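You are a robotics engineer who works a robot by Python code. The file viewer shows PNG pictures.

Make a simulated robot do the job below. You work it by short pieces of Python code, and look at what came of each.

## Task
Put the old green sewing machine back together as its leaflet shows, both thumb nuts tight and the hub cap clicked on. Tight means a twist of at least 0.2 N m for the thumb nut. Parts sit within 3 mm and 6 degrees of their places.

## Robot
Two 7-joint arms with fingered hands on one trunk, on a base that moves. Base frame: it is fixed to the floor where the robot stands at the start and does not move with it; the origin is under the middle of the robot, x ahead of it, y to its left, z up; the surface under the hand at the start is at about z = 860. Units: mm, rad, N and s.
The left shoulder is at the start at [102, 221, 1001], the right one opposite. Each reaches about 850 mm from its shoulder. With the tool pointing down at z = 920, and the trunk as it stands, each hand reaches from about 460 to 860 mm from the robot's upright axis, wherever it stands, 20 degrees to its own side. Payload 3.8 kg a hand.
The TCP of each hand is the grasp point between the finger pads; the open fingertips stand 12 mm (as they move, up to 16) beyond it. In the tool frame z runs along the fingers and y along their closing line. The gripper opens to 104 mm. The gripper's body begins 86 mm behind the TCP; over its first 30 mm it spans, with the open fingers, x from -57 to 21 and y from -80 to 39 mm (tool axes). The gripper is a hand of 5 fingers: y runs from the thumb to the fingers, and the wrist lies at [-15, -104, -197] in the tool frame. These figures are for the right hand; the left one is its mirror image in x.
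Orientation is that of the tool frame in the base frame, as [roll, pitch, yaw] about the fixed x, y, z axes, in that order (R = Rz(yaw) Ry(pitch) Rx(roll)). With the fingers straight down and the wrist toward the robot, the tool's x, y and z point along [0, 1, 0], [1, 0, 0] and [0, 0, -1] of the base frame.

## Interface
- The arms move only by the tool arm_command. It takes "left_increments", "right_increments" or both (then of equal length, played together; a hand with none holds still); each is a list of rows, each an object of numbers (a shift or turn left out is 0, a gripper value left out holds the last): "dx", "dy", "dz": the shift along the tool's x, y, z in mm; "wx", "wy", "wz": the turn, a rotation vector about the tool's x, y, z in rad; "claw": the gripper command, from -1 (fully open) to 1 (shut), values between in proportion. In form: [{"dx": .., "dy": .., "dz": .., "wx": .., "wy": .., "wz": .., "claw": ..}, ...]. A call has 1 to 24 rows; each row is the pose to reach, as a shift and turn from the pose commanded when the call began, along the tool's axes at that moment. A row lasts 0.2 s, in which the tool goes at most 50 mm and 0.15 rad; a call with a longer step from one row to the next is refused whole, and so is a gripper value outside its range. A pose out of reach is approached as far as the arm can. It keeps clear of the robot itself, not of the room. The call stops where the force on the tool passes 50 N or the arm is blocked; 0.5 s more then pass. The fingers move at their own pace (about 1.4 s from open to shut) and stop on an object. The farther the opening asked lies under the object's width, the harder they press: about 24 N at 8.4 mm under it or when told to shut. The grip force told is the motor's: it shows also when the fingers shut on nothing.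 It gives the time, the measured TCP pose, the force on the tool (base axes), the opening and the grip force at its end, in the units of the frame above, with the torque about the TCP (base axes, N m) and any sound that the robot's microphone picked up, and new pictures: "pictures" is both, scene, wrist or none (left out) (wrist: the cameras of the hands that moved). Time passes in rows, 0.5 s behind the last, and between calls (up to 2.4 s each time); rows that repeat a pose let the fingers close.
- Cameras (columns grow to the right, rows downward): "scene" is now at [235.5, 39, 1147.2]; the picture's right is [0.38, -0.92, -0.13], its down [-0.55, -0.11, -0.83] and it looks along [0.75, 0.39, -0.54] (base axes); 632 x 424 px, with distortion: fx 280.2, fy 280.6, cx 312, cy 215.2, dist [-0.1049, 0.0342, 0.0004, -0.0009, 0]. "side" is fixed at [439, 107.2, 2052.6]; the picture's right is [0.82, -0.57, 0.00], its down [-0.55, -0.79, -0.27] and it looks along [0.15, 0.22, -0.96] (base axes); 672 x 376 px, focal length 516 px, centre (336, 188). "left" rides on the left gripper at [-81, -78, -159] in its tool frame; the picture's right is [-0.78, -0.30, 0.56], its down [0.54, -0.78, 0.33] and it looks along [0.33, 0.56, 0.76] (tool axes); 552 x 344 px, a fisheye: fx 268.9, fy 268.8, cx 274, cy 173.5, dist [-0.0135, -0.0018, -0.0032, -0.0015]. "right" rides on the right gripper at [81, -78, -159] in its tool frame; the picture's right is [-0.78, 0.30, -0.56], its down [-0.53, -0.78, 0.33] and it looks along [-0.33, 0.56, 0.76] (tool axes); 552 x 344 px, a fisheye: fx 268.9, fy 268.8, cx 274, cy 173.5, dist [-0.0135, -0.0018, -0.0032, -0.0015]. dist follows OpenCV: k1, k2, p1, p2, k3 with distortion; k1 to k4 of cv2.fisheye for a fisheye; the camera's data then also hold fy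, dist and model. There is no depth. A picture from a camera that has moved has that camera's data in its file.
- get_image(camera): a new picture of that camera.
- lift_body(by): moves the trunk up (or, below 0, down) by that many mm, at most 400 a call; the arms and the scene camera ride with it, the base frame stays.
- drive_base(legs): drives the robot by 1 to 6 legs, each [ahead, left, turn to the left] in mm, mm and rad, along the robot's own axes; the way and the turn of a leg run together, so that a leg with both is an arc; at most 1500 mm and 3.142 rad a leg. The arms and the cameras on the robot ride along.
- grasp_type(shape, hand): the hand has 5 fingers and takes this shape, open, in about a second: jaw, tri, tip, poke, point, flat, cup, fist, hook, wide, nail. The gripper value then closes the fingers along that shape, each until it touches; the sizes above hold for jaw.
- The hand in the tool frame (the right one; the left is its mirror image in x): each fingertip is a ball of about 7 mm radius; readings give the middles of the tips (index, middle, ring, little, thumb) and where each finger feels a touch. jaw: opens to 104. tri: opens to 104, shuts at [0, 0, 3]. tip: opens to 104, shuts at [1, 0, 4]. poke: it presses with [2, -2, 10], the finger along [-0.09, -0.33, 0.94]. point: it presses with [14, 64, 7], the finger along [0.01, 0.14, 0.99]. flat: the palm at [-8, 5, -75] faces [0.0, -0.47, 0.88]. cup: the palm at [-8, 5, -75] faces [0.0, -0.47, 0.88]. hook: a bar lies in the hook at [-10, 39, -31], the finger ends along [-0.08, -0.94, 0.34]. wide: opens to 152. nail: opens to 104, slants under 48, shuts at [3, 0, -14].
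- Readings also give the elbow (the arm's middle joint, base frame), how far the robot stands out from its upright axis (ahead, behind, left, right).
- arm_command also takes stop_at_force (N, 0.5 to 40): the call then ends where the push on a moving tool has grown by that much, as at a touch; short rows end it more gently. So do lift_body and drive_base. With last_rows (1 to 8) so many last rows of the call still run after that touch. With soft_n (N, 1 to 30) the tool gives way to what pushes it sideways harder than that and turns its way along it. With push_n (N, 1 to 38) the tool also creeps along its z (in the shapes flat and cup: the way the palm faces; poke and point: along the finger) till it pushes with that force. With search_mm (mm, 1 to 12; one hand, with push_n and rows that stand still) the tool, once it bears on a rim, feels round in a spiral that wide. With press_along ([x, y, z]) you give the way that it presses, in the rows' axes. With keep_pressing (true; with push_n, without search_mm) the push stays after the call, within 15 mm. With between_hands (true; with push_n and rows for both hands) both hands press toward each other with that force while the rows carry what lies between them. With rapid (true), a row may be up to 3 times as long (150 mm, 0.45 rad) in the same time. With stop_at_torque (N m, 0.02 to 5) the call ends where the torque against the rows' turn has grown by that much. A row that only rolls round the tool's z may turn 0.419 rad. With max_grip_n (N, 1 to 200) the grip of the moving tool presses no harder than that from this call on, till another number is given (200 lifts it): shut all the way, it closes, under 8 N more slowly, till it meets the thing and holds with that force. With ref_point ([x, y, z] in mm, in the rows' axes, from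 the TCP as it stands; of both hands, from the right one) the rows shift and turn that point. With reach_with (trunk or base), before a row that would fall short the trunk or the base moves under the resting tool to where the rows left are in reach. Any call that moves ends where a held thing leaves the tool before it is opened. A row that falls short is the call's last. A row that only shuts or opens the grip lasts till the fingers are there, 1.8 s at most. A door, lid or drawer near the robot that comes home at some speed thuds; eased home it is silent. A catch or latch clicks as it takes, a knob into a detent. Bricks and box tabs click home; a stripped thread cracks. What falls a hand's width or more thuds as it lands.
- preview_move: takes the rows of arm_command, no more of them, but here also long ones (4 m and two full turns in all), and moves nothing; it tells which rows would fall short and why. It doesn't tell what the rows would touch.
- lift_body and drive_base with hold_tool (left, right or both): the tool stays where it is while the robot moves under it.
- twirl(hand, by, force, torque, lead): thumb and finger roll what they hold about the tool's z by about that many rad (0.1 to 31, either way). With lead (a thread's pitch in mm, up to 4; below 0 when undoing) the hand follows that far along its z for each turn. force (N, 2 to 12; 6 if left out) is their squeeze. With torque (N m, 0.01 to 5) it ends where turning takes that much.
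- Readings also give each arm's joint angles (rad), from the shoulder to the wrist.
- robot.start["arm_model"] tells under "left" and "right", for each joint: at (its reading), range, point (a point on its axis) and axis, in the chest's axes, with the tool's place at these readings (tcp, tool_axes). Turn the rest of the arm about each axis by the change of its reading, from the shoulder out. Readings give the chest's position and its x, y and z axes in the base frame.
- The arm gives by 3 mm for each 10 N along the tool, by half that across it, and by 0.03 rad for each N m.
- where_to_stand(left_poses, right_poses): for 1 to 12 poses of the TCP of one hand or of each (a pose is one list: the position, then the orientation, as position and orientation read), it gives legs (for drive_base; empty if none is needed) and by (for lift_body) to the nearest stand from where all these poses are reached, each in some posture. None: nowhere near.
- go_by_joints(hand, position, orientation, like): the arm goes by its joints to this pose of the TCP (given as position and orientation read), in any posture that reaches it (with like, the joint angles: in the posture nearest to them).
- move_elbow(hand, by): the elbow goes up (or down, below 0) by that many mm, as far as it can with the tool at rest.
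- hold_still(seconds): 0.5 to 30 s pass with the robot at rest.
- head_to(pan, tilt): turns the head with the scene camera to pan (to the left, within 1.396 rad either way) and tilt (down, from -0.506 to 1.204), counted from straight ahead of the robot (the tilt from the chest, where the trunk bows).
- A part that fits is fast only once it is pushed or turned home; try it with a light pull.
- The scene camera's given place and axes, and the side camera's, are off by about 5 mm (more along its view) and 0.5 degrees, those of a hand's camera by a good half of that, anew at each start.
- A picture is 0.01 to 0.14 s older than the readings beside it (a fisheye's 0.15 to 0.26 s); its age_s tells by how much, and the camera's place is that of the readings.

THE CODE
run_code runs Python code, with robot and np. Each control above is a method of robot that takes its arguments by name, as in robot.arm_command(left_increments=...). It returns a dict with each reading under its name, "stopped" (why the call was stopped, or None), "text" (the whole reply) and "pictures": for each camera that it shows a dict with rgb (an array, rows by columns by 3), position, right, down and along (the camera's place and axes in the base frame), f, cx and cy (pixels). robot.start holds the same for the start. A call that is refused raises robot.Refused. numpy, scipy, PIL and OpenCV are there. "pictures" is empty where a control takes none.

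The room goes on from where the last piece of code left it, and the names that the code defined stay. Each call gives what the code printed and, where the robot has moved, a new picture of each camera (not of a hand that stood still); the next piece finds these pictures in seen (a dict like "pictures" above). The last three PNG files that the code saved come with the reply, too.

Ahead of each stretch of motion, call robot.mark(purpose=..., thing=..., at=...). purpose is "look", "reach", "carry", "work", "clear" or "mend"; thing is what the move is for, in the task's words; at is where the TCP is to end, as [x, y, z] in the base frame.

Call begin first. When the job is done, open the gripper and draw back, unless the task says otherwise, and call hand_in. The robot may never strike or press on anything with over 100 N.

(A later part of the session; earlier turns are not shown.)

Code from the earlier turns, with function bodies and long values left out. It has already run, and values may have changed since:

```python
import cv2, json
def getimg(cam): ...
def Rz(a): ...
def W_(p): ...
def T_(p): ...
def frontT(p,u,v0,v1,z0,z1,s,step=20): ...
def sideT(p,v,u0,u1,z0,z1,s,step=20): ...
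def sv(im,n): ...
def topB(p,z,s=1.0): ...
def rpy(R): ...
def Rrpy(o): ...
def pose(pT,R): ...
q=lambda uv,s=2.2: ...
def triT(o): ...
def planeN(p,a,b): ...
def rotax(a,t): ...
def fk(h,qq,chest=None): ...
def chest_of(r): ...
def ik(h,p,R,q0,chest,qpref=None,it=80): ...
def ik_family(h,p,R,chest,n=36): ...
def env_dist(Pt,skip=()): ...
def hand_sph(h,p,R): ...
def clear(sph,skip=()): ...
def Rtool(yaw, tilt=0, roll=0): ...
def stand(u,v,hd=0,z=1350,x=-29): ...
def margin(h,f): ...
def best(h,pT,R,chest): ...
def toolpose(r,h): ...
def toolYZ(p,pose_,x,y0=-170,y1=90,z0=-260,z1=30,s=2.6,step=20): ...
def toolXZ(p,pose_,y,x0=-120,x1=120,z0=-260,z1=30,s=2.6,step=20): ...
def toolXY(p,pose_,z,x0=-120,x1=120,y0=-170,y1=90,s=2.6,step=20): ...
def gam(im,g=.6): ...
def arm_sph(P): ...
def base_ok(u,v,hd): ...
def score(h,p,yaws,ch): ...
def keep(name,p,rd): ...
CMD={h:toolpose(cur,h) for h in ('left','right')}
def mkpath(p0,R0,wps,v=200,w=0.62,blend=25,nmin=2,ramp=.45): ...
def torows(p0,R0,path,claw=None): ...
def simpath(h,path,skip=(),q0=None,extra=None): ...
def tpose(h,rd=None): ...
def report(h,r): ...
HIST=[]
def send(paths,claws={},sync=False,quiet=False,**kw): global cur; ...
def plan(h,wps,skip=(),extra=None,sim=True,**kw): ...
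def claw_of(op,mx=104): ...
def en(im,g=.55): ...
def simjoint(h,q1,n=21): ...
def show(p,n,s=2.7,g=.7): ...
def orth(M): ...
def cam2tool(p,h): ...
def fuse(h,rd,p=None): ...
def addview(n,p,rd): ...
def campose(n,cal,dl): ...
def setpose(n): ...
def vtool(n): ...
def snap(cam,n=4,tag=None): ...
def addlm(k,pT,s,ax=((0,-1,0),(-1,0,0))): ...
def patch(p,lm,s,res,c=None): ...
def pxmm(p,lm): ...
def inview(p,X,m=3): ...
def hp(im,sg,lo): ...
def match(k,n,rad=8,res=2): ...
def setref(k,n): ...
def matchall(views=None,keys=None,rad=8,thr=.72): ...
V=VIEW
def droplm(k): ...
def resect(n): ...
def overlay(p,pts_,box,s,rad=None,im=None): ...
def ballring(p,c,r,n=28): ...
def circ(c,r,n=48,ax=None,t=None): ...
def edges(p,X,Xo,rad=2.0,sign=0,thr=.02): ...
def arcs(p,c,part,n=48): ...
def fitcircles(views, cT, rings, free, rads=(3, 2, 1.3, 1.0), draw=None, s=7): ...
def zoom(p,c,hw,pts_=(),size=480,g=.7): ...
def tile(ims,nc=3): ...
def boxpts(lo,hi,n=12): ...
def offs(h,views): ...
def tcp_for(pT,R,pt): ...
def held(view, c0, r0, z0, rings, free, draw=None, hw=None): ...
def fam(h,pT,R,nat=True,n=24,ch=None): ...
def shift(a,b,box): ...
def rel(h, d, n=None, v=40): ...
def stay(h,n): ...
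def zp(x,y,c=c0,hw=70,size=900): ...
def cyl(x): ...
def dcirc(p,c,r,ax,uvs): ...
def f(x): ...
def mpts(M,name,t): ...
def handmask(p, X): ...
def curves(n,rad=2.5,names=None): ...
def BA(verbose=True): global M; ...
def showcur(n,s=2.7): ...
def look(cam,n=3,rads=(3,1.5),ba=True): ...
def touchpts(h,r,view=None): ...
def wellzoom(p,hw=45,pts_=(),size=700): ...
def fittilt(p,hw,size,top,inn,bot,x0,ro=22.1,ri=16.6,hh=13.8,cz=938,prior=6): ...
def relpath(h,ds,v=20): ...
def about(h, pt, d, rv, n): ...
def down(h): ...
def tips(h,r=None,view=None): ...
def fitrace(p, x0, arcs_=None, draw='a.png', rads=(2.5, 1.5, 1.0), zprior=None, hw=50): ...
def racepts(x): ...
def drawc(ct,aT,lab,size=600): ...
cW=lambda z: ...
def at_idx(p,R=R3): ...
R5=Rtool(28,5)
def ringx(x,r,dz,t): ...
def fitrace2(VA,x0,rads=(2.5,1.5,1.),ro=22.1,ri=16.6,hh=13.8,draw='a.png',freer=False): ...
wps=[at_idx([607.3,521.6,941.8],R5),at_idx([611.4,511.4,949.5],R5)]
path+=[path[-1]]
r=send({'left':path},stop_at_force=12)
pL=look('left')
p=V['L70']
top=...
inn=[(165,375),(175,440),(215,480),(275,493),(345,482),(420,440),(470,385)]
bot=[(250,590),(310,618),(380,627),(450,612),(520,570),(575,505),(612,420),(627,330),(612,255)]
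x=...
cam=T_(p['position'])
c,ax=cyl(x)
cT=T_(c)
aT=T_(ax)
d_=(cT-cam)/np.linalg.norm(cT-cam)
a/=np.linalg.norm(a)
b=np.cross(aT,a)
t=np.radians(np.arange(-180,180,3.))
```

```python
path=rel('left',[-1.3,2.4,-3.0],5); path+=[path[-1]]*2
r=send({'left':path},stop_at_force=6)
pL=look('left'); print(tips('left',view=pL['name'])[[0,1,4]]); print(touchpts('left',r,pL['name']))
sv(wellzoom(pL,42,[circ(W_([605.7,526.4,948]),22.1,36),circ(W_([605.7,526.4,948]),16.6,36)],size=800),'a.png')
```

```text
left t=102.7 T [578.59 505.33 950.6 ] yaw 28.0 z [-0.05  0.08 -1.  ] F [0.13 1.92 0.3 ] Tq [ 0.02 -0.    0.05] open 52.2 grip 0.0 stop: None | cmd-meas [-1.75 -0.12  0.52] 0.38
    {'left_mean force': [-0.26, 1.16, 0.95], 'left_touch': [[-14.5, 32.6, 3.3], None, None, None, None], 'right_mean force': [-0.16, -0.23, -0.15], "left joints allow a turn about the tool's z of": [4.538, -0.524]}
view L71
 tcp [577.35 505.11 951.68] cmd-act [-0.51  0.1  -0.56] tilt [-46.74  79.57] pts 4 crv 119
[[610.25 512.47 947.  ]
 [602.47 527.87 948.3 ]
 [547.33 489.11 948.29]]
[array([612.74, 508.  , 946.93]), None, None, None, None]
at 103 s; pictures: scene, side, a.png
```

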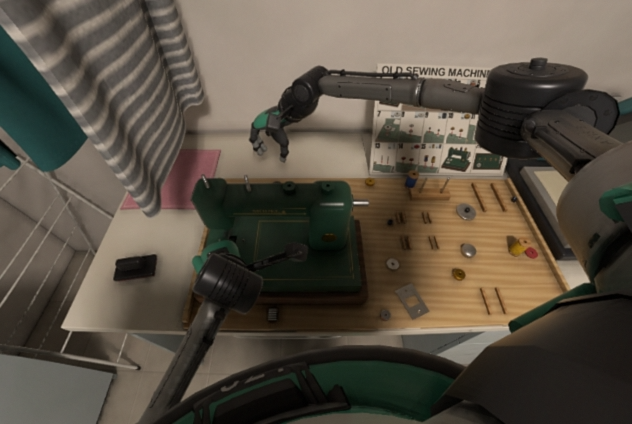

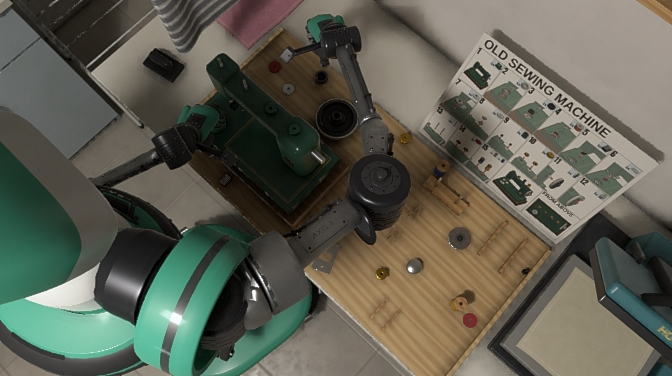

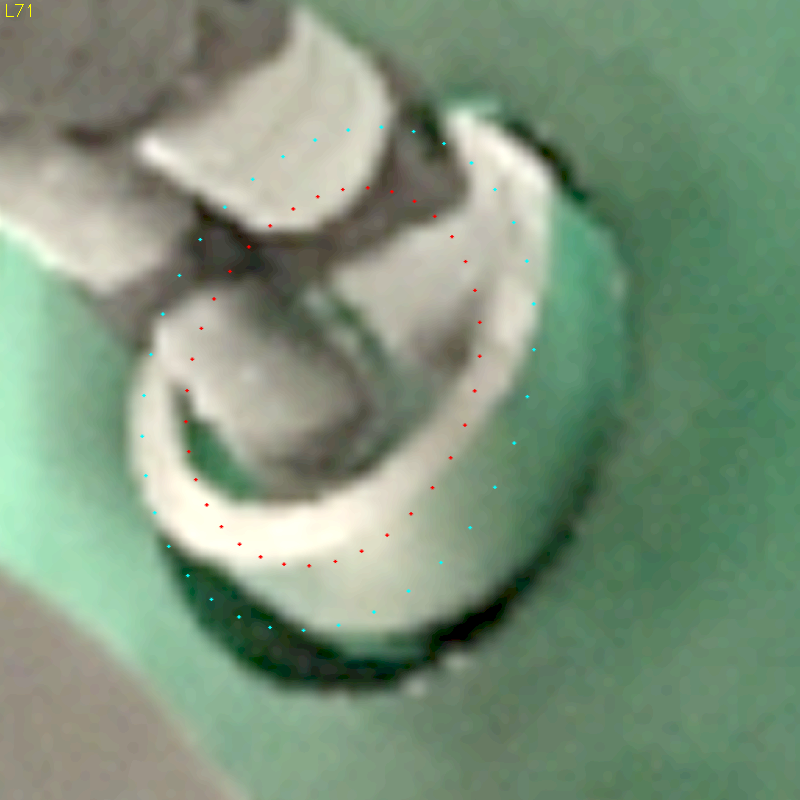

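```python
p=V['L71']
top=[(135,380),(128,440),(145,500),(195,548),(265,567),(350,550),(430,495),(495,415),(535,330),(553,240),(545,175),(495,125)]
inn=[(175,400),(185,455),(220,492),(275,503),(340,487),(410,440),(455,390)]
bot=[(250,605),(310,630),(380,632),(450,610),(520,565),(575,495),(612,410),(627,320),(612,245)]
c,ax,dh=fittilt(p,42,800,top,inn,bot,[609,524,951,.25,0])
aT=T_(ax); x=fitrace(p,[*T_(c),aT[0],aT[1]],[(22.1,0,110,260,-1),(22.1,0,300,360,-1),(16.6,0,140,250,1),(22.1,-13.8,170,260,-1)],rads=(2,1.2),hw=42); racepts(x)
def depthscan(p,x,idx,mid,ss=(-3,-2,-1,0,1,2,3)):
    cam=T_(p['position']); c,ax=cyl(x); cT=T_(c); aT=T_(ax); d_=(cT-cam)/np.linalg.norm(cT-cam)
    a=np.array([1,0,0.])-aT*aT[0]; a/=np.linalg.norm(a); b=np.cross(aT,a); t=np.radians(np.arange(-180,180,3.))
    for s in ss:
        C=cT+s*d_; P=np.vstack([C-h*aT+22.1*(np.cos(t)[:,None]*a+np.sin(t)[:,None]*b) for h in np.linspace(0,13.8,40)]); rr=np.hypot(P[:,0]-605.7,P[:,1]-526.4); an=np.degrees(np.arctan2(P[:,1]-526.4,P[:,0]-605.7))
        o=[]
        for zl in (941.6,936.6,934.3):
            m=P[:,2]<zl
            if m.any(): i=np.argmax(np.where(m,rr,0)); o.append('%.1f@%d'%(rr[i],an[i]))
            else: o.append('-')
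        fl=C-11*aT; print(s,C,o,'zmin %.1f'%P[:,2].min(),'idx r %.1f h %.1f'%(np.linalg.norm(np.cross(idx-fl,aT)),(idx-fl)@aT),'mid r %.1f h %.1f'%(np.linalg.norm(np.cross(mid-fl,aT)),(mid-fl)@aT))
tp=tips('left',view='L71'); depthscan(p,x,tp[0],tp[1])
```

```text
[609.17 525.3  949.36   0.26  -0.05] res 0.36 tilt 15.4 high dir [-0.98  0.18]
   high top [588.23 529.21 955.23] radial 17.7
   high bot [584.62 529.88 941.93] radial 21.4
   low top [630.12 521.39 943.49] radial -24.9
   low bot [626.51 522.06 930.19] radial -21.3
[608.54 523.25 951.47   0.26  -0.  ] n 92 med 0.19 tilt 15.0
 bottom centre off [-0.74 -3.11  3.85]
   high top [587.19 523.49 957.2 ] radial 18.5
   high bot [583.62 523.53 943.87] radial 22.0
   low top [629.88 523.   945.75] radial -24.2
   low inner [624.57 523.06 947.17] radial -18.9
   low bot [626.3  523.04 932.42] radial -20.6
[-1.    0.01]
-3 [607.79 521.29 953.62] ['27.3@-102', '25.0@-59', '-'] zmin 934.6 idx r 9.7 h 5.3 mid r 7.6 h 4.5
-2 [608.04 521.94 952.91] ['26.6@-102', '25.2@-65', '22.4@-33'] zmin 933.9 idx r 10.2 h 5.9 mid r 7.2 h 5.1
-1 [608.29 522.59 952.19] ['26.0@-102', '25.2@-72', '23.4@-45'] zmin 933.1 idx r 10.6 h 6.5 mid r 7.0 h 5.7
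0 [608.54 523.25 951.47] ['25.3@-99', '24.9@-78', '23.8@-55'] zmin 932.4 idx r 11.2 h 7.2 mid r 6.8 h 6.3
1 [608.78 523.9  950.76] ['24.7@-66', '24.5@-83', '23.8@-62'] zmin 931.7 idx r 11.7 h 7.8 mid r 6.7 h 7.0
2 [609.03 524.55 950.04] ['24.5@-39', '23.9@-87', '23.5@-66'] zmin 931.0 idx r 12.2 h 8.4 mid r 6.8 h 7.6
3 [609.28 525.2  949.32] ['24.6@-21', '23.4@-48', '23.1@-73'] zmin 930.3 idx r 12.8 h 9.0 mid r 6.8 h 8.2
at 103 s; pictures: a.png
```

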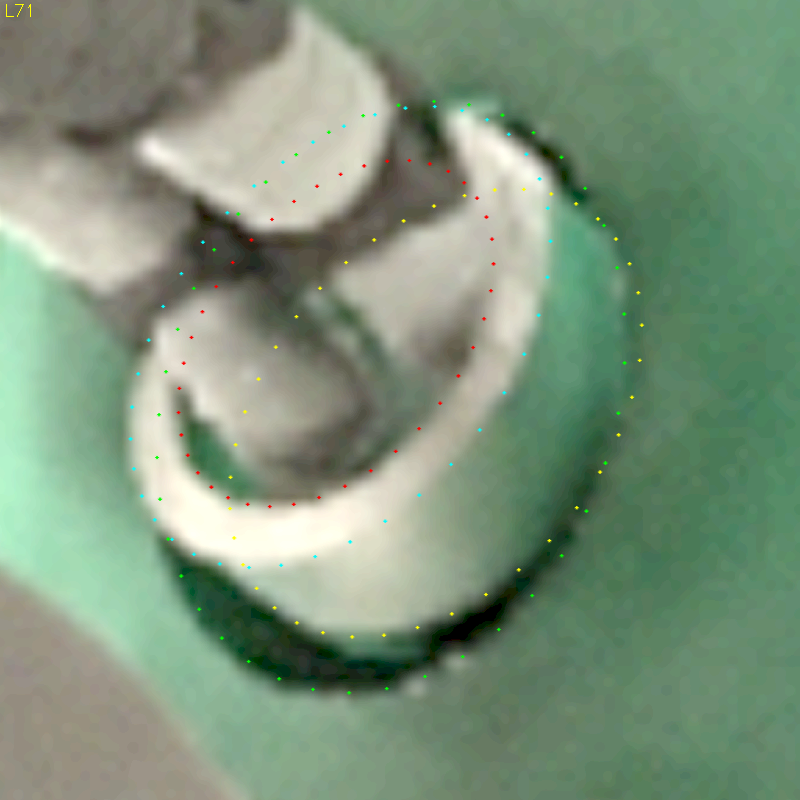

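```python
path=rel('left',[-5.7,1.3,-0.3],7); path+=[path[-1]]*2
r=send({'left':path},stop_at_force=6)
pL=look('left'); tp=tips('left',view=pL['name']); print(tp[[0,1,4]]); print(touchpts('left',r,pL['name']))
sv(wellzoom(pL,42,[circ(W_([605.7,526.4,949]),22.1,36),circ(W_([605.7,526.4,949]),16.6,36)],size=800),'a.png')
```

```text
left t=104.9 T [571.57 506.92 950.3 ] yaw 28.0 z [-0.05  0.08 -1.  ] F [ 0.21  0.47 -0.6 ] Tq [-0.   -0.01 -0.02] open 52.8 grip 0.2 stop: None | cmd-meas [-0.43 -0.41  0.52] 0.46
    {'left_mean force': [-0.09, 0.38, -0.31], 'left_touch': [[-13.5, 32.8, -1.4], None, None, None, None], 'right_mean force': [0.14, 0.49, 0.22], "left joints allow a turn about the tool's z of": [4.538, -0.524]}
view L72
 tcp [571.11 506.86 951.44] cmd-act [ 0.03 -0.35 -0.62] tilt [-48.34  78.71] pts 3 crv 122
[[605.11 514.87 946.4 ]
 [596.28 529.57 947.99]
 [541.07 490.91 948.12]]
[array([606.45, 510.28, 951.4 ]), None, None, None, None]
at 105 s; pictures: scene, left, side, a.png
```

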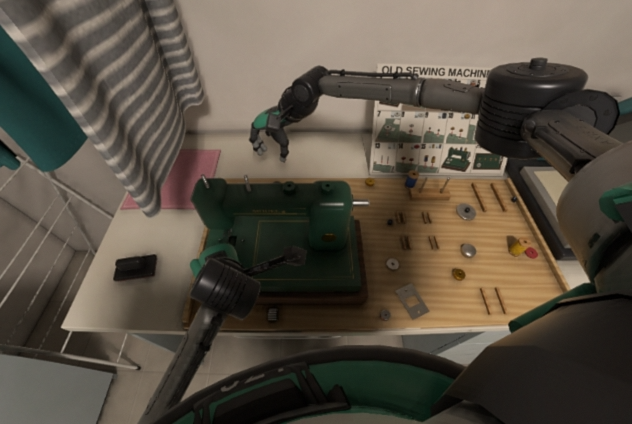

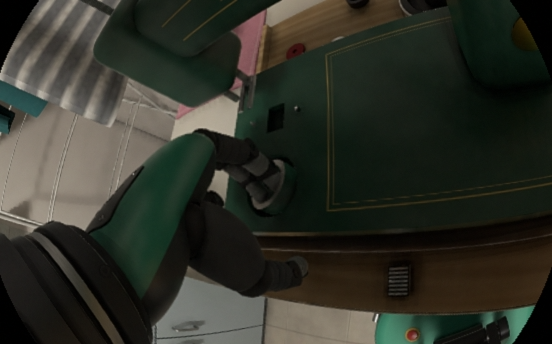

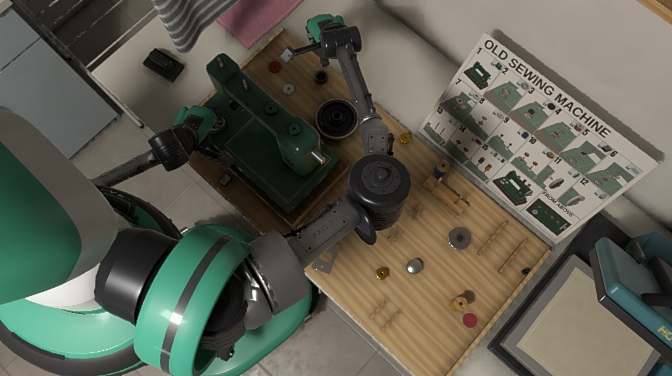

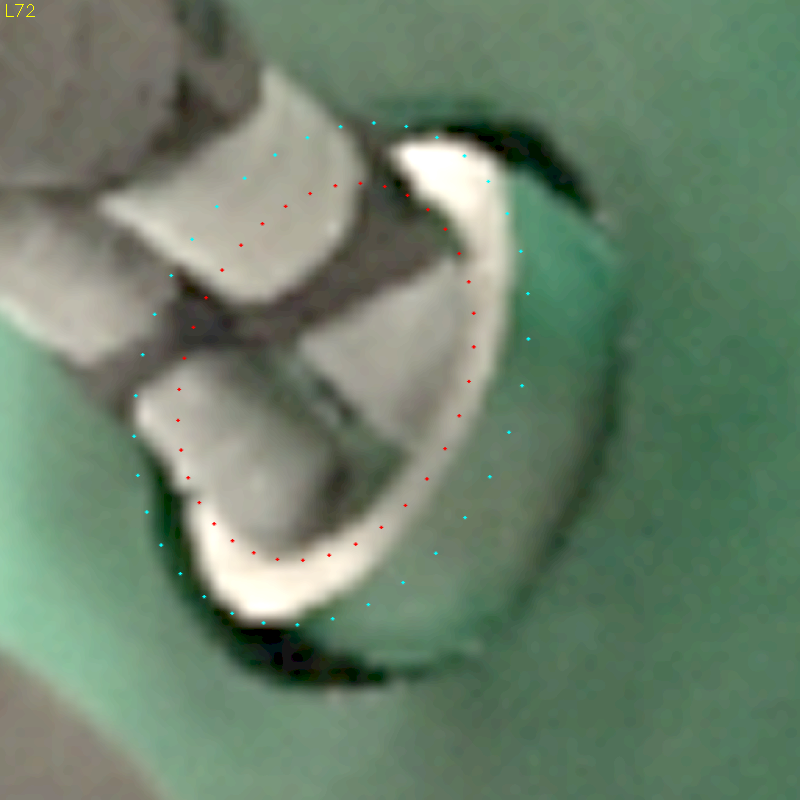

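```python
p=V['L72']
top=[(188,520),(205,580),(255,622),(320,605),(385,555),(450,470),(500,370),(515,260),(503,170),(450,138)]
inn=[(225,520),(275,548),(340,525),(400,465),(445,385),(468,280),(450,220)]
bot=[(370,660),(450,650),(510,610),(570,520),(610,410),(622,300)]
c,ax,dh=fittilt(p,42,800,top,inn,bot,[607,526,949,.1,.2])
aT=T_(ax); x=fitrace(p,[*T_(c),aT[0],aT[1]],[(22.1,0,130,380,-1),(16.6,0,160,250,1),(16.6,0,320,380,1)],rads=(2,1.2),hw=42); racepts(x)
depthscan(p,x,tp[0],tp[1])
```

```text
[606.35 526.62 946.77   0.15   0.2 ] res 0.42 tilt 14.5 high dir [-0.62 -0.79]
   high top [593.16 509.77 952.3 ] radial 20.8
   high bot [591.03 507.05 938.94] radial 24.3
   low top [619.54 543.47 941.23] radial -22.0
   low bot [617.41 540.75 927.87] radial -18.5
[605.03 524.03 948.69   0.19   0.26] n 91 med 0.16 tilt 18.1
 bottom centre off [-3.22 -5.85  1.28]
   high top [592.65 507.09 955.61] radial 23.3
   high bot [590.1 503.6 942.5] radial 27.6
   low top [617.42 540.98 941.77] radial -18.7
   low inner [614.33 536.76 943.49] radial -13.5
   low bot [614.87 537.49 928.67] radial -14.4
[-0.59 -0.81]
-3 [604.26 522.11 950.86] ['28.1@-80', '23.6@-47', '20.3@-29'] zmin 930.8 idx r 6.2 h 5.1 mid r 11.1 h 8.7
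-2 [604.51 522.75 950.14] ['28.1@-86', '24.0@-51', '21.1@-33'] zmin 930.1 idx r 6.9 h 5.6 mid r 10.8 h 9.2
-1 [604.77 523.39 949.41] ['27.9@-92', '24.4@-54', '21.8@-36'] zmin 929.4 idx r 7.6 h 6.0 mid r 10.5 h 9.6
0 [605.03 524.03 948.69] ['27.5@-99', '24.6@-58', '22.7@-42'] zmin 928.7 idx r 8.3 h 6.5 mid r 10.3 h 10.1
1 [605.29 524.67 947.97] ['27.0@-113', '24.7@-62', '23.1@-46'] zmin 927.9 idx r 9.1 h 7.0 mid r 10.3 h 10.6
2 [605.55 525.31 947.24] ['26.3@-115', '24.6@-65', '23.3@-50'] zmin 927.2 idx r 9.9 h 7.5 mid r 10.2 h 11.1
3 [605.81 525.95 946.52] ['25.6@-118', '24.4@-69', '23.4@-54'] zmin 926.5 idx r 10.7 h 8.0 mid r 10.3 h 11.6
at 105 s; pictures: a.png
```

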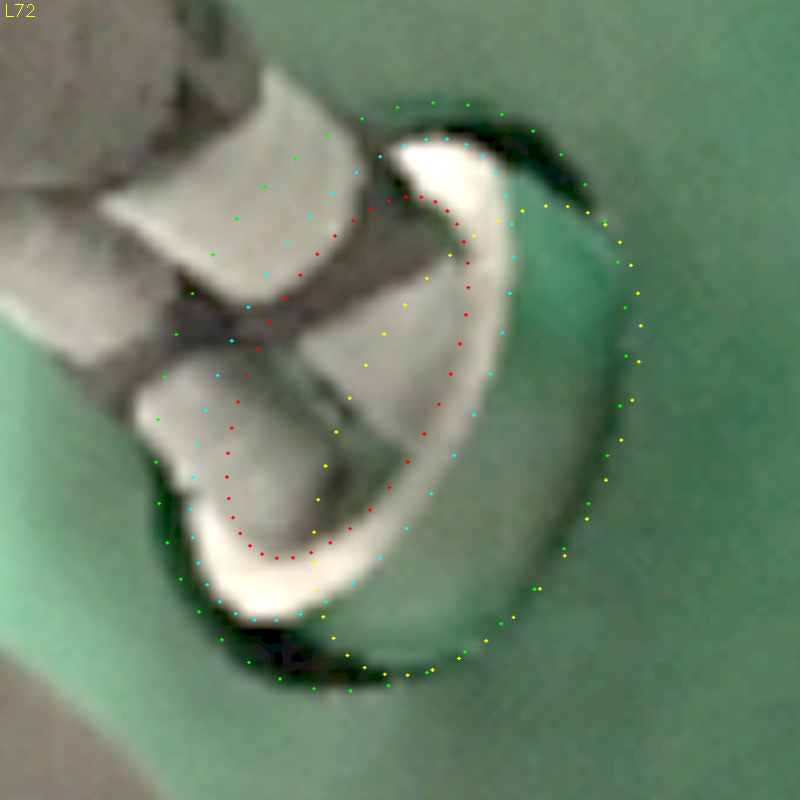

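```python
path=rel('left',[0.2,-2.6,0.8],4); path+=[path[-1]]*2
r=send({'left':path},stop_at_force=6)
pL=look('left'); tp=tips('left',view=pL['name']); print(tp[[0,1,4]]); print(touchpts('left',r,pL['name']))
p=pL
x=fitrace(p,[605.5,523.5,948.5,.12,.1],[(22.1,0,130,380,-1),(16.6,0,160,250,1),(16.6,0,320,380,1)],rads=(3,2,1.2),hw=42); racepts(x)
depthscan(p,x,tp[0],tp[1],ss=(-1,0,1,2,3,4))
```

```text
left t=106.4 T [571.02 504.48 952.3 ] yaw 28.0 z [-0.05  0.08 -1.  ] F [-0.72  0.88 -0.2 ] Tq [-0.   -0.02 -0.01] open 51.8 grip 0.0 stop: None | cmd-meas [ 0.32 -0.58 -0.68] 0.46
    {'left_mean force': [-0.31, -0.15, 0.02], 'left_touch': [[-14.0, 32.6, 0.8], None, None, None, None], 'right_mean force': [-0.05, -0.06, 0.42], "left joints allow a turn about the tool's z of": [4.538, -0.524]}
view L73
 tcp [571.83 503.79 952.1 ] cmd-act [-0.49  0.12 -0.48] tilt [-47.58  79.15] pts 3 crv 120
[[603.78 511.38 946.35]
 [596.98 526.52 948.69]
 [541.79 487.82 948.75]]
[array([607.11, 506.87, 949.85]), None, None, None, None]
[603.7  522.18 950.52   0.08   0.11] n 84 med 0.12 tilt 7.9
 bottom centre off [-3.17 -5.72  2.55]
   high top [590.27 504.9  953.57] radial 26.4
   high bot [589.11 503.39 939.9 ] radial 28.3
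   low top [617.13 539.47 947.47] radial -17.3
   low inner [613.78 535.17 948.23] radial -11.9
   low bot [615.96 537.97 933.8 ] radial -15.4
[-0.61 -0.79]
-1 [603.45 521.53 951.24] ['29.1@-117', '22.0@-37', '-'] zmin 934.5 idx r 9.6 h 5.1 mid r 8.2 h 8.5
0 [603.7  522.18 950.52] ['28.4@-117', '23.2@-46', '17.5@6'] zmin 933.8 idx r 10.3 h 5.7 mid r 8.0 h 9.1
1 [603.95 522.83 949.8 ] ['27.7@-120', '24.3@-58', '19.8@-15'] zmin 933.1 idx r 11.0 h 6.3 mid r 7.9 h 9.7
2 [604.2  523.48 949.08] ['27.1@-120', '25.0@-70', '21.3@-28'] zmin 932.4 idx r 11.7 h 6.9 mid r 7.8 h 10.3
3 [604.45 524.13 948.36] ['26.4@-123', '25.3@-82', '22.4@-41'] zmin 931.6 idx r 12.5 h 7.6 mid r 7.8 h 10.9
4 [604.7  524.78 947.64] ['25.7@-123', '25.4@-100', '22.9@-51'] zmin 930.9 idx r 13.2 h 8.2 mid r 8.0 h 11.6
at 106 s; pictures: scene, left, side, a.png
```

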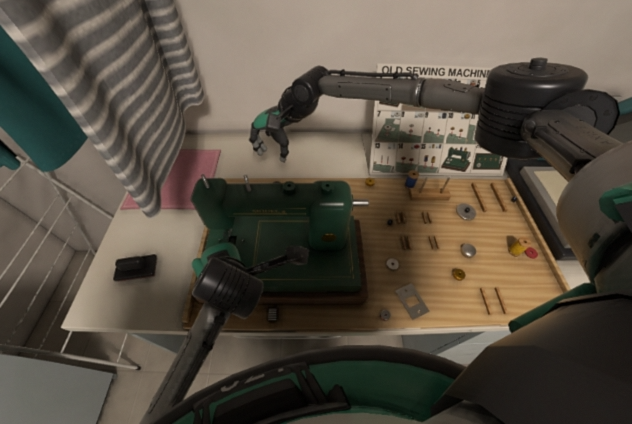

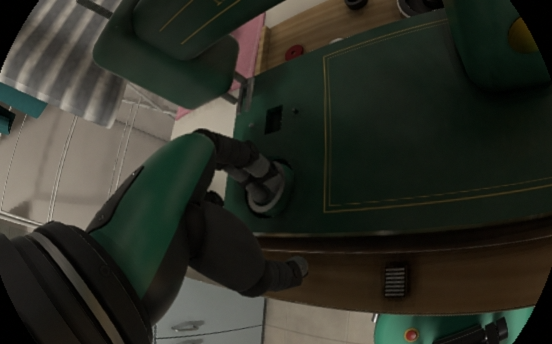

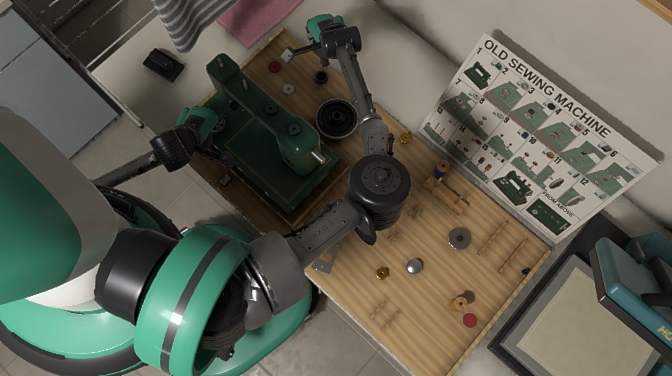

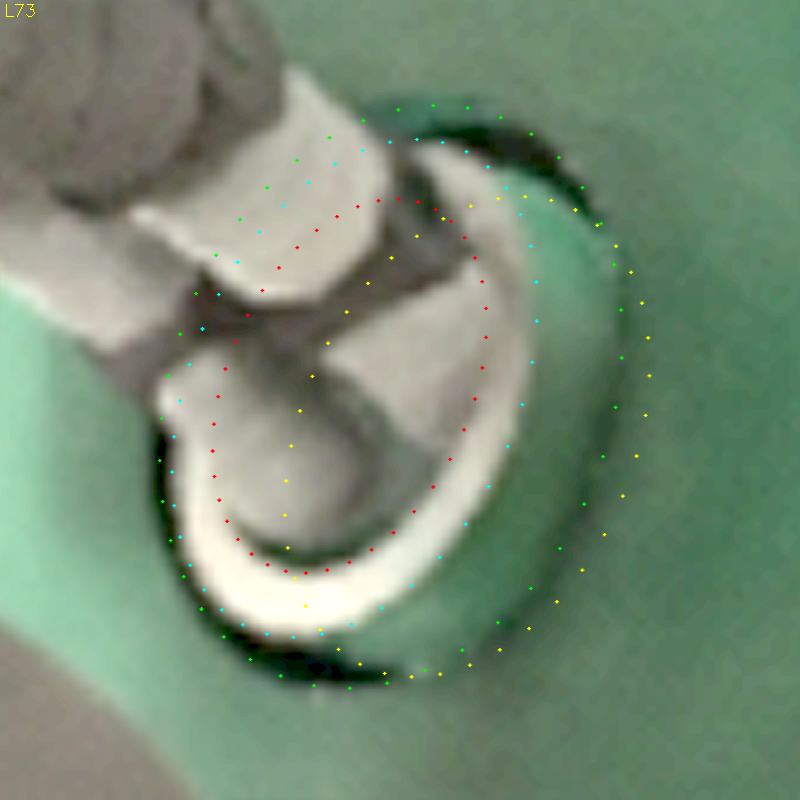

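```python
robot.mark(purpose='mend',thing='hook race',at=W_([572,508.5,940]).tolist())
path=stay('left',3)+rel('left',[0.6,4.8,0],8); path+=[path[-1]]*2
r=send({'left':path},push_n=6,keep_pressing=True,press_along=down('left'))
print(r['left_fingertips'])
pL=look('left'); tp=tips('left',view=pL['name']); print(tp[[0,1,4]]); print(touchpts('left',r,pL['name']))
sv(wellzoom(pL,42,size=800),'a.png')
```

```text
left t=109.2 T [573.74 508.79 943.8 ] yaw 28.0 z [-0.04  0.08 -1.  ] F [0.59 1.71 5.1 ] Tq [ 0.06 -0.2   0.07] open 53.2 grip 0.0 stop: None | cmd-meas [-1.8  -0.08  7.82] 0.21
    {'left_mean force': [-0.03, 1.2, 4.75], 'left_still pressing with': 6, 'left_touch': [[-12.7, 36.0, 8.9], None, None, None, None], 'right_mean force': [0.05, 0.16, -0.08], "left joints allow a turn about the tool's z of": [4.538, -0.524]}
[[-7.9, 33.8, 4.4], [7.9, 32.9, 4.0], [24.5, -6.3, -55.5], [36.0, -7.4, -62.1], [-0.3, -34.0, 3.5]]
view L74
 tcp [572.97 508.93 945.2 ] cmd-act [ 0.77 -0.14 -1.4 ] tilt [-39.95  79.67] pts 3 crv 120
[[606.31 518.26 940.2 ]
 [598.12 531.68 942.  ]
 [542.98 492.92 941.61]]
[array([610.33, 515.44, 935.29]), None, None, None, None]
at 109 s; pictures: scene, left, side, a.png
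```

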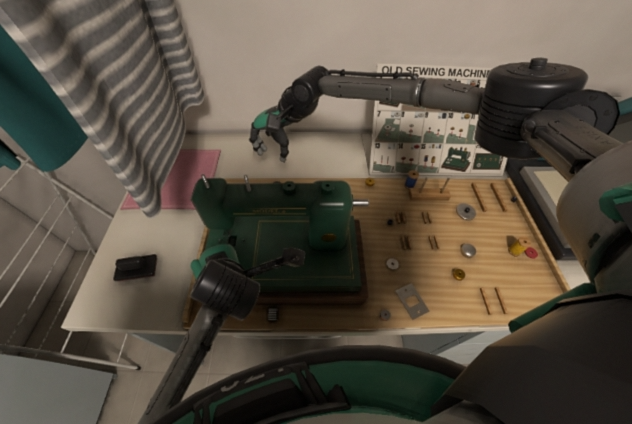

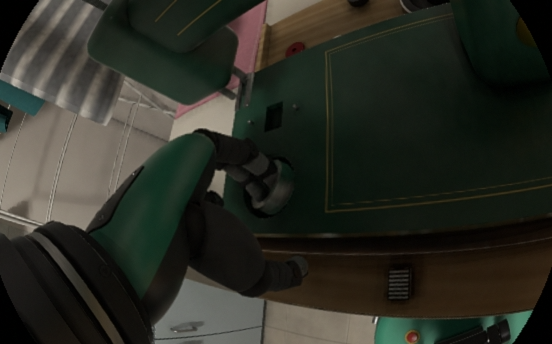

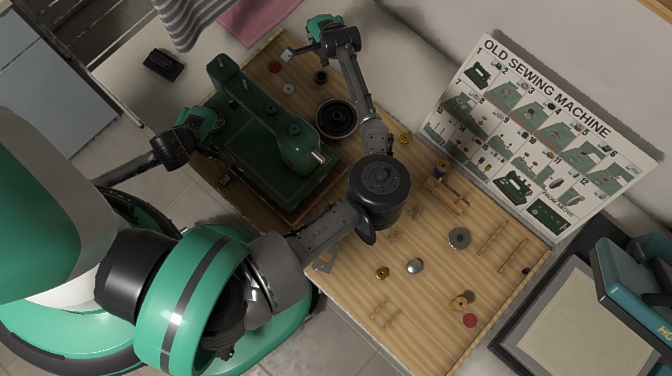

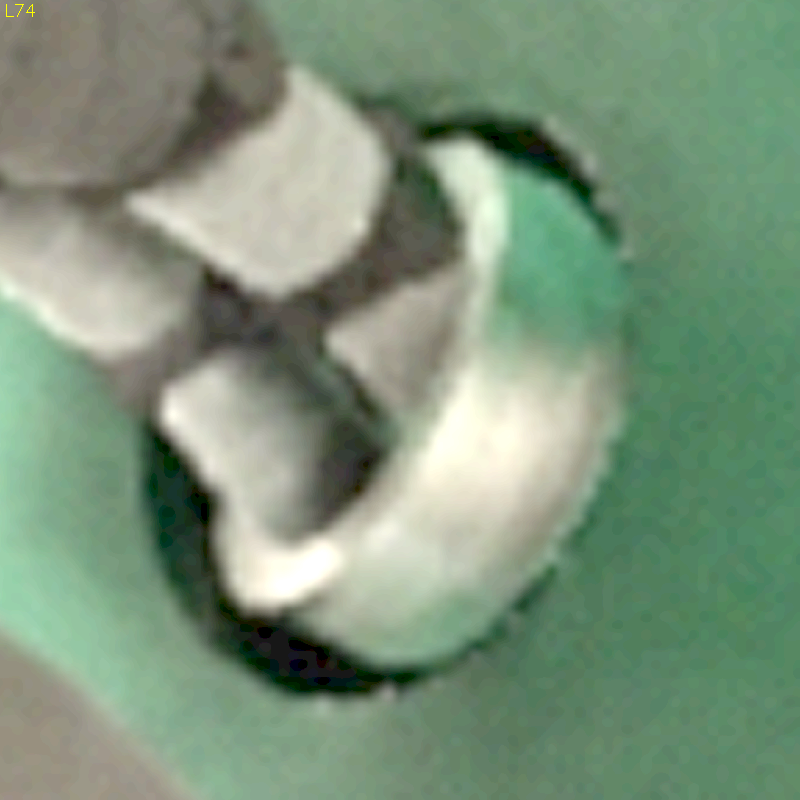

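```python
p=V['L74']
top=[(212,530),(222,580),(255,610),(305,595),(350,555),(470,350),(500,260),(505,190),(470,140)]
inn=[(285,545),(330,520),(390,450),(440,360),(468,270),(455,200)]
bot=[(340,650),(400,667),(470,640),(540,560),(595,460),(622,350),(622,270)]
c,ax,dh=fittilt(p,42,800,top,inn,bot,[607,528,944,.25,.3])
aT=T_(ax); x=fitrace(p,[*T_(c),aT[0],aT[1]],[(22.1,0,130,190,-1),(22.1,0,310,400,-1),(16.6,0,170,380,1),(22.1,-13.8,150,220,-1)],rads=(2,1.2),hw=42); racepts(x)
depthscan(p,x,tp[0],tp[1],ss=(-1,0,1,2,3,4))
```

```text
[607.78 529.51 941.6    0.24   0.33] res 0.4 tilt 23.9 high dir [-0.59 -0.81]
   high top [595.92 513.15 950.56] radial 16.5
   high bot [592.64 508.62 937.94] radial 22.1
   low top [619.64 545.86 932.65] radial -23.9
   low bot [616.36 541.34 920.04] radial -18.4
[607.7  528.64 942.06   0.23   0.33] n 89 med 0.18 tilt 23.2
 bottom centre off [-1.17 -2.27 -4.89]
   high top [596.05 512.06 950.88] radial 17.3
   high bot [592.89 507.55 938.23] radial 22.8
   low top [619.34 545.22 933.23] radial -23.2
   low inner [616.45 541.09 935.43] radial -18.2
   low bot [616.18 540.71 920.58] radial -17.7
[-0.57 -0.82]
-1 [607.43 527.99 942.77] ['23.8@-82', '23.8@-82', '23.7@-66'] zmin 921.3 idx r 8.3 h 5.2 mid r 9.9 h 9.4
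0 [607.7  528.64 942.06] ['23.6@9', '23.6@9', '23.5@28'] zmin 920.6 idx r 9.2 h 5.6 mid r 10.0 h 9.7
1 [607.96 529.29 941.34] ['24.0@26', '24.0@26', '24.0@26'] zmin 919.9 idx r 10.0 h 6.0 mid r 10.1 h 10.1
2 [608.23 529.93 940.63] ['24.6@51', '24.6@51', '24.6@51'] zmin 919.2 idx r 10.9 h 6.3 mid r 10.3 h 10.5
3 [608.49 530.58 939.91] ['25.3@60', '25.3@60', '25.3@60'] zmin 918.4 idx r 11.8 h 6.7 mid r 10.6 h 10.9
4 [608.76 531.23 939.2 ] ['26.0@62', '26.0@62', '26.0@62'] zmin 917.7 idx r 12.6 h 7.1 mid r 11.0 h 11.3
at 109 s; pictures: a.png
```

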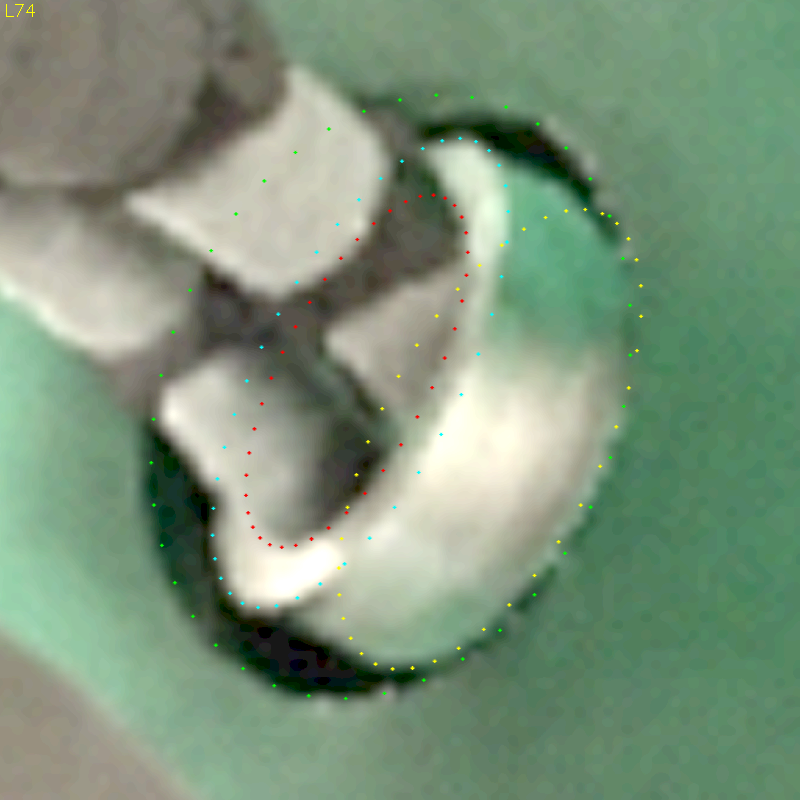

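```python
CMD['left']=(W_([571.94,508.7,942.2]),CMD['left'][1] if False else R5)
MID=[0,33.4,4.0]
R0=Rtool(45,0)
def at_mid(p,R=R0): return (tcp_for(p,R,MID),R)
p0=T_(CMD['left'][0]); print(p0)
wps=[(p0+[1.6,1.0,4],R5),(p0+[2.2,1.2,24],R5)]
path=plan('left',wps,v=25,blend=2,sim=False); print(len(path))
robot.mark(purpose='mend',thing='hook race',at=W_(at_mid([595.4,514.1,958])[0]).tolist())
r=send({'left':path},stop_at_force=12)
pL=look('left'); tp=tips('left',view=pL['name']); print(tp[[0,1,4]]); print(touchpts('left',r,pL['name']))
x=fitrace(pL,[607.7,528.6,942,.23,.33],[(22.1,0,130,400,-1),(16.6,0,170,380,1),(22.1,-13.8,150,220,-1)],rads=(3,2,1.2),hw=42); racepts(x)
```

```text
[571.94 508.7  942.2 ]
8
left t=111.3 T [575.19 510.2  967.9 ] yaw 28.0 z [-0.05  0.08 -1.  ] F [-0.13  0.34  0.4 ] Tq [ 0.   -0.03  0.03] open 52.1 grip 0.1 stop: None | cmd-meas [-1.05 -0.3  -1.7 ] 0.43
    {"left joints allow a turn about the tool's z of": [4.538, -0.524]}
view L75
 tcp [574.99 509.98 966.12] cmd-act [-0.85 -0.08  0.08] tilt [-47.88  78.8 ] pts 4 crv 123
[[608.23 517.29 961.69]
 [600.16 532.68 962.69]
 [544.95 494.03 962.79]]
[]
[608.06 534.6  936.51   0.18   0.28] n 88 med 0.34 tilt 19.2
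 bottom centre off [ -0.13   4.37 -10.81]
   high top [596.7  517.12 943.84] radial 12.7
   high bot [594.21 513.28 930.82] radial 17.3
   low top [619.41 552.09 929.19] radial -29.0
   low inner [616.59 547.74 931.01] radial -23.8
   low bot [616.92 548.25 916.17] radial -24.4
[-0.54 -0.84]
at 111 s; pictures: scene, left, side, a.png
```

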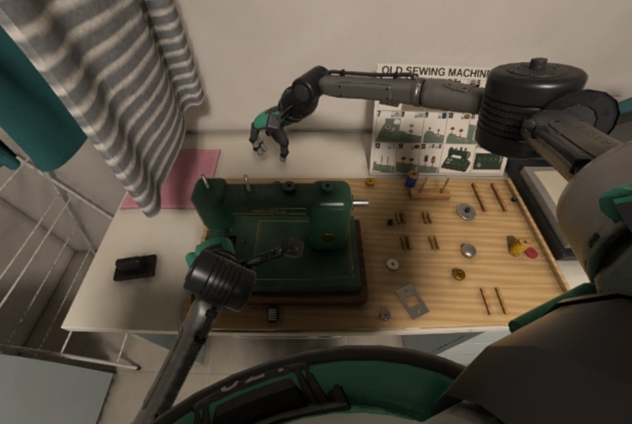

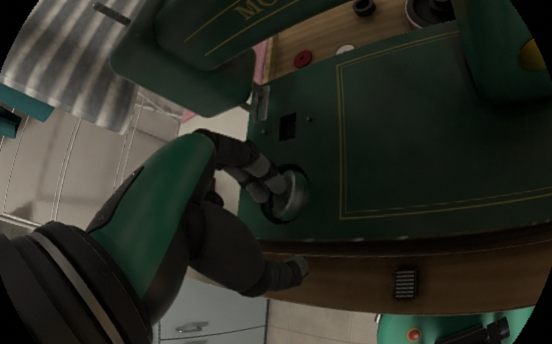

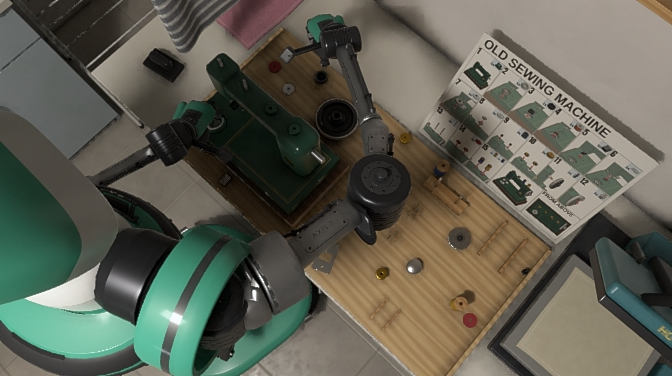

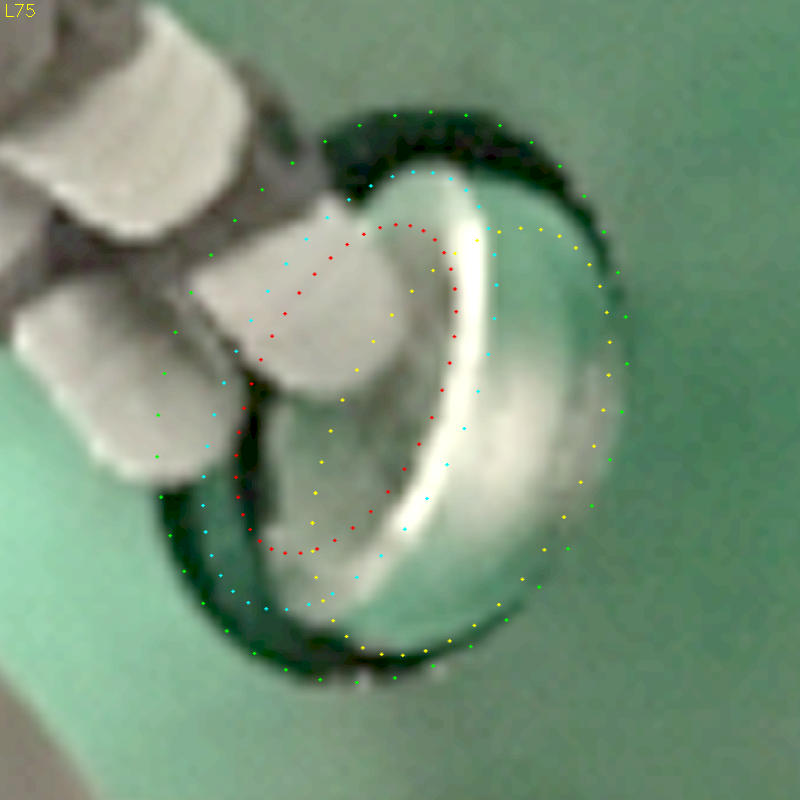

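```python
p=V['L75']
top=[(268,440),(262,530),(280,590),(320,618),(365,590),(420,530),(460,440),(485,330),(488,230),(462,175),(425,163),(375,190)]
inn=[(400,510),(435,430),(455,330),(455,250)]
bot=[(520,183),(580,225),(610,300)]
c,ax,dh=fittilt(p,42,800,top,inn,[],[606,529,939,0,.47])
aT=T_(ax); x=fitrace(p,[*T_(c),aT[0],aT[1]],[(22.1,0,120,200,-1),(22.1,0,230,400,-1),(16.6,0,230,340,1)],rads=(2,1.2),hw=42); racepts(x)
depthscan(p,x,tp[0],tp[1],ss=(-2,-1,0,1,2,3,4,5))
```

```text
[607.63 530.97 936.9    0.11   0.45] res 0.21 tilt 26.8 high dir [-0.24 -0.97]
   high top [602.86 511.83 946.87] radial 14.8
   high bot [601.36 505.79 934.56] radial 21.1
   low top [612.4  550.11 926.94] radial -24.6
   low bot [610.89 544.06 914.62] radial -18.4
[606.46 529.29 939.26   0.11   0.47] n 89 med 0.14 tilt 27.7
 bottom centre off [-0.73 -3.37 -7.25]
   high top [601.94 510.26 949.56] radial 16.6
   high bot [600.45 504.01 937.35] radial 23.0
   low top [610.98 548.31 928.96] radial -22.5
   low inner [609.85 543.58 931.52] radial -17.7
   low bot [609.49 542.05 916.75] radial -16.1
[-0.23 -0.97]
-2 [606.   528.09 940.79] ['24.4@-133', '24.3@-138', '24.1@-153'] zmin 918.3 idx r 19.2 h 24.8 mid r 10.0 h 31.8
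-1 [606.23 528.69 940.03] ['23.8@-141', '23.8@-141', '23.7@-149'] zmin 917.5 idx r 20.0 h 25.2 mid r 10.8 h 32.2
0 [606.46 529.29 939.26] ['23.4@-55', '23.4@-55', '23.4@-55'] zmin 916.7 idx r 20.9 h 25.6 mid r 11.6 h 32.6
1 [606.69 529.89 938.49] ['23.5@29', '23.5@29', '23.5@29'] zmin 916.0 idx r 21.8 h 26.0 mid r 12.4 h 33.0
2 [606.91 530.49 937.72] ['24.1@37', '24.1@37', '24.1@37'] zmin 915.2 idx r 22.7 h 26.4 mid r 13.2 h 33.4
3 [607.14 531.09 936.96] ['24.6@43', '24.6@43', '24.6@43'] zmin 914.4 idx r 23.6 h 26.7 mid r 14.0 h 33.7
4 [607.37 531.68 936.19] ['25.2@49', '25.2@49', '25.2@49'] zmin 913.7 idx r 24.5 h 27.1 mid r 14.8 h 34.1
5 [607.6  532.28 935.42] ['25.8@55', '25.8@55', '25.8@55'] zmin 912.9 idx r 25.4 h 27.5 mid r 15.7 h 34.5
at 111 s; pictures: a.png
```

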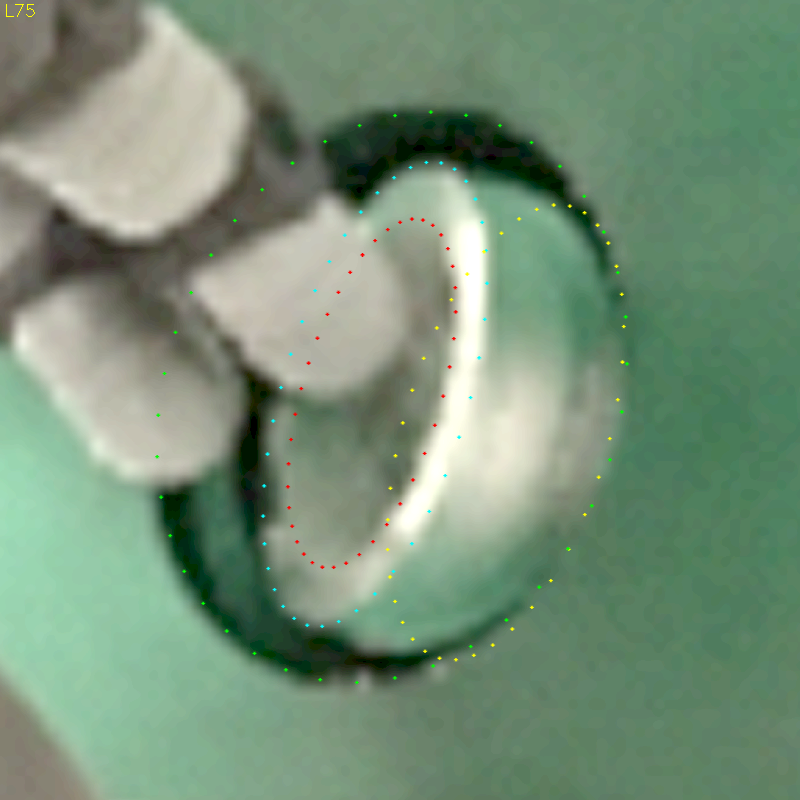

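```python
p=V['L60']
top=[(268,520),(275,570),(298,620),(335,640),(380,605),(420,545),(445,480)]
inn=[(298,560),(325,585),(365,555),(405,490)]
c,ax,dh=fittilt(p,42,800,top,inn,[],[605.5,529,936,-.1,.36],prior=2)
aT=T_(ax); x=fitrace(p,[*T_(c),aT[0],aT[1]],[(22.1,0,125,200,-1),(22.1,0,200,260,-1),(16.6,0,160,260,1)],rads=(1.5,1.2),hw=42); racepts(x)
tp_=tips('left',HIST[-11],'L60') if False else tp
depthscan(p,x,tp[0],tp[1],ss=(-4,-2,0,2,4,6))
p=V['L60']; ims=[]
for th,hd in [(27.7,-75),(24,-75),(21,-75),(18,-75)]:
    t=np.radians(th); dh=np.array([np.cos(np.radians(hd)),np.sin(np.radians(hd)),0]); e_=dh*np.cos(t)+[0,0,np.sin(t)]; aT=-dh*np.sin(t)+[0,0,np.cos(t)]
    cm=np.array([605.7,526.4,916.7+22.1*np.sin(t)+6.9*np.cos(t)]); ct=cm+6.9*aT; ax=W_(aT)
    for n in ('L60','L56'):
        q=V[n] if n=='L60' else dict(V['L56'],rgb=V['L57']['rgb'])
        im=wellzoom(q,36,[circ(W_(ct),22.1,40,ax),circ(W_(ct),16.6,40,ax)],size=480); cv2.putText(im,'%d'%th,(5,45),0,.8,(0,0,255),2); ims.append(im)
sv(tile(ims[0::2]+ims[1::2],4),'b.png')
```

```text
[604.59 529.03 940.21  -0.14   0.47] res 0.34 tilt 28.5 high dir [ 0.3  -0.95]
   high top [610.48 510.52 950.74] radial 16.6
   high bot [612.47 504.25 938.61] radial 23.2
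   low top [598.71 547.55 929.67] radial -22.3
   low bot [600.7  541.28 917.54] radial -15.7
[604.94 535.86 931.72  -0.14   0.44] n 55 med 0.13 tilt 26.5
 bottom centre off [  1.19   3.57 -14.91]
   high top [611.14 517.12 941.65] radial 10.5
   high bot [613.08 511.23 929.33] radial 16.7
   low top [598.75 554.61 921.79] radial -29.0
   low inner [600.29 549.94 924.26] radial -24.1
   low bot [600.69 548.72 909.46] radial -22.8
[ 0.31 -0.95]
-4 [604.58 533.23 934.71] ['26.8@85', '26.8@85', '26.8@85'] zmin 912.5 idx r 26.7 h 27.8 mid r 12.6 h 36.4
-2 [604.76 534.54 933.22] ['28.2@82', '28.2@82', '28.2@82'] zmin 911.0 idx r 28.5 h 28.6 mid r 14.4 h 37.2
0 [604.94 535.86 931.72] ['29.5@82', '29.5@82', '29.5@82'] zmin 909.5 idx r 30.3 h 29.4 mid r 16.2 h 38.0
2 [605.12 537.18 930.23] ['30.8@82', '30.8@82', '30.8@82'] zmin 908.0 idx r 32.1 h 30.2 mid r 18.1 h 38.8
4 [605.31 538.5  928.73] ['32.2@82', '32.2@82', '32.2@82'] zmin 906.5 idx r 33.8 h 31.0 mid r 19.9 h 39.6
6 [605.49 539.81 927.24] ['33.5@82', '33.5@82', '33.5@82'] zmin 905.0 idx r 35.6 h 31.8 mid r 21.7 h 40.4
at 111 s; pictures: a.png, b.png
```

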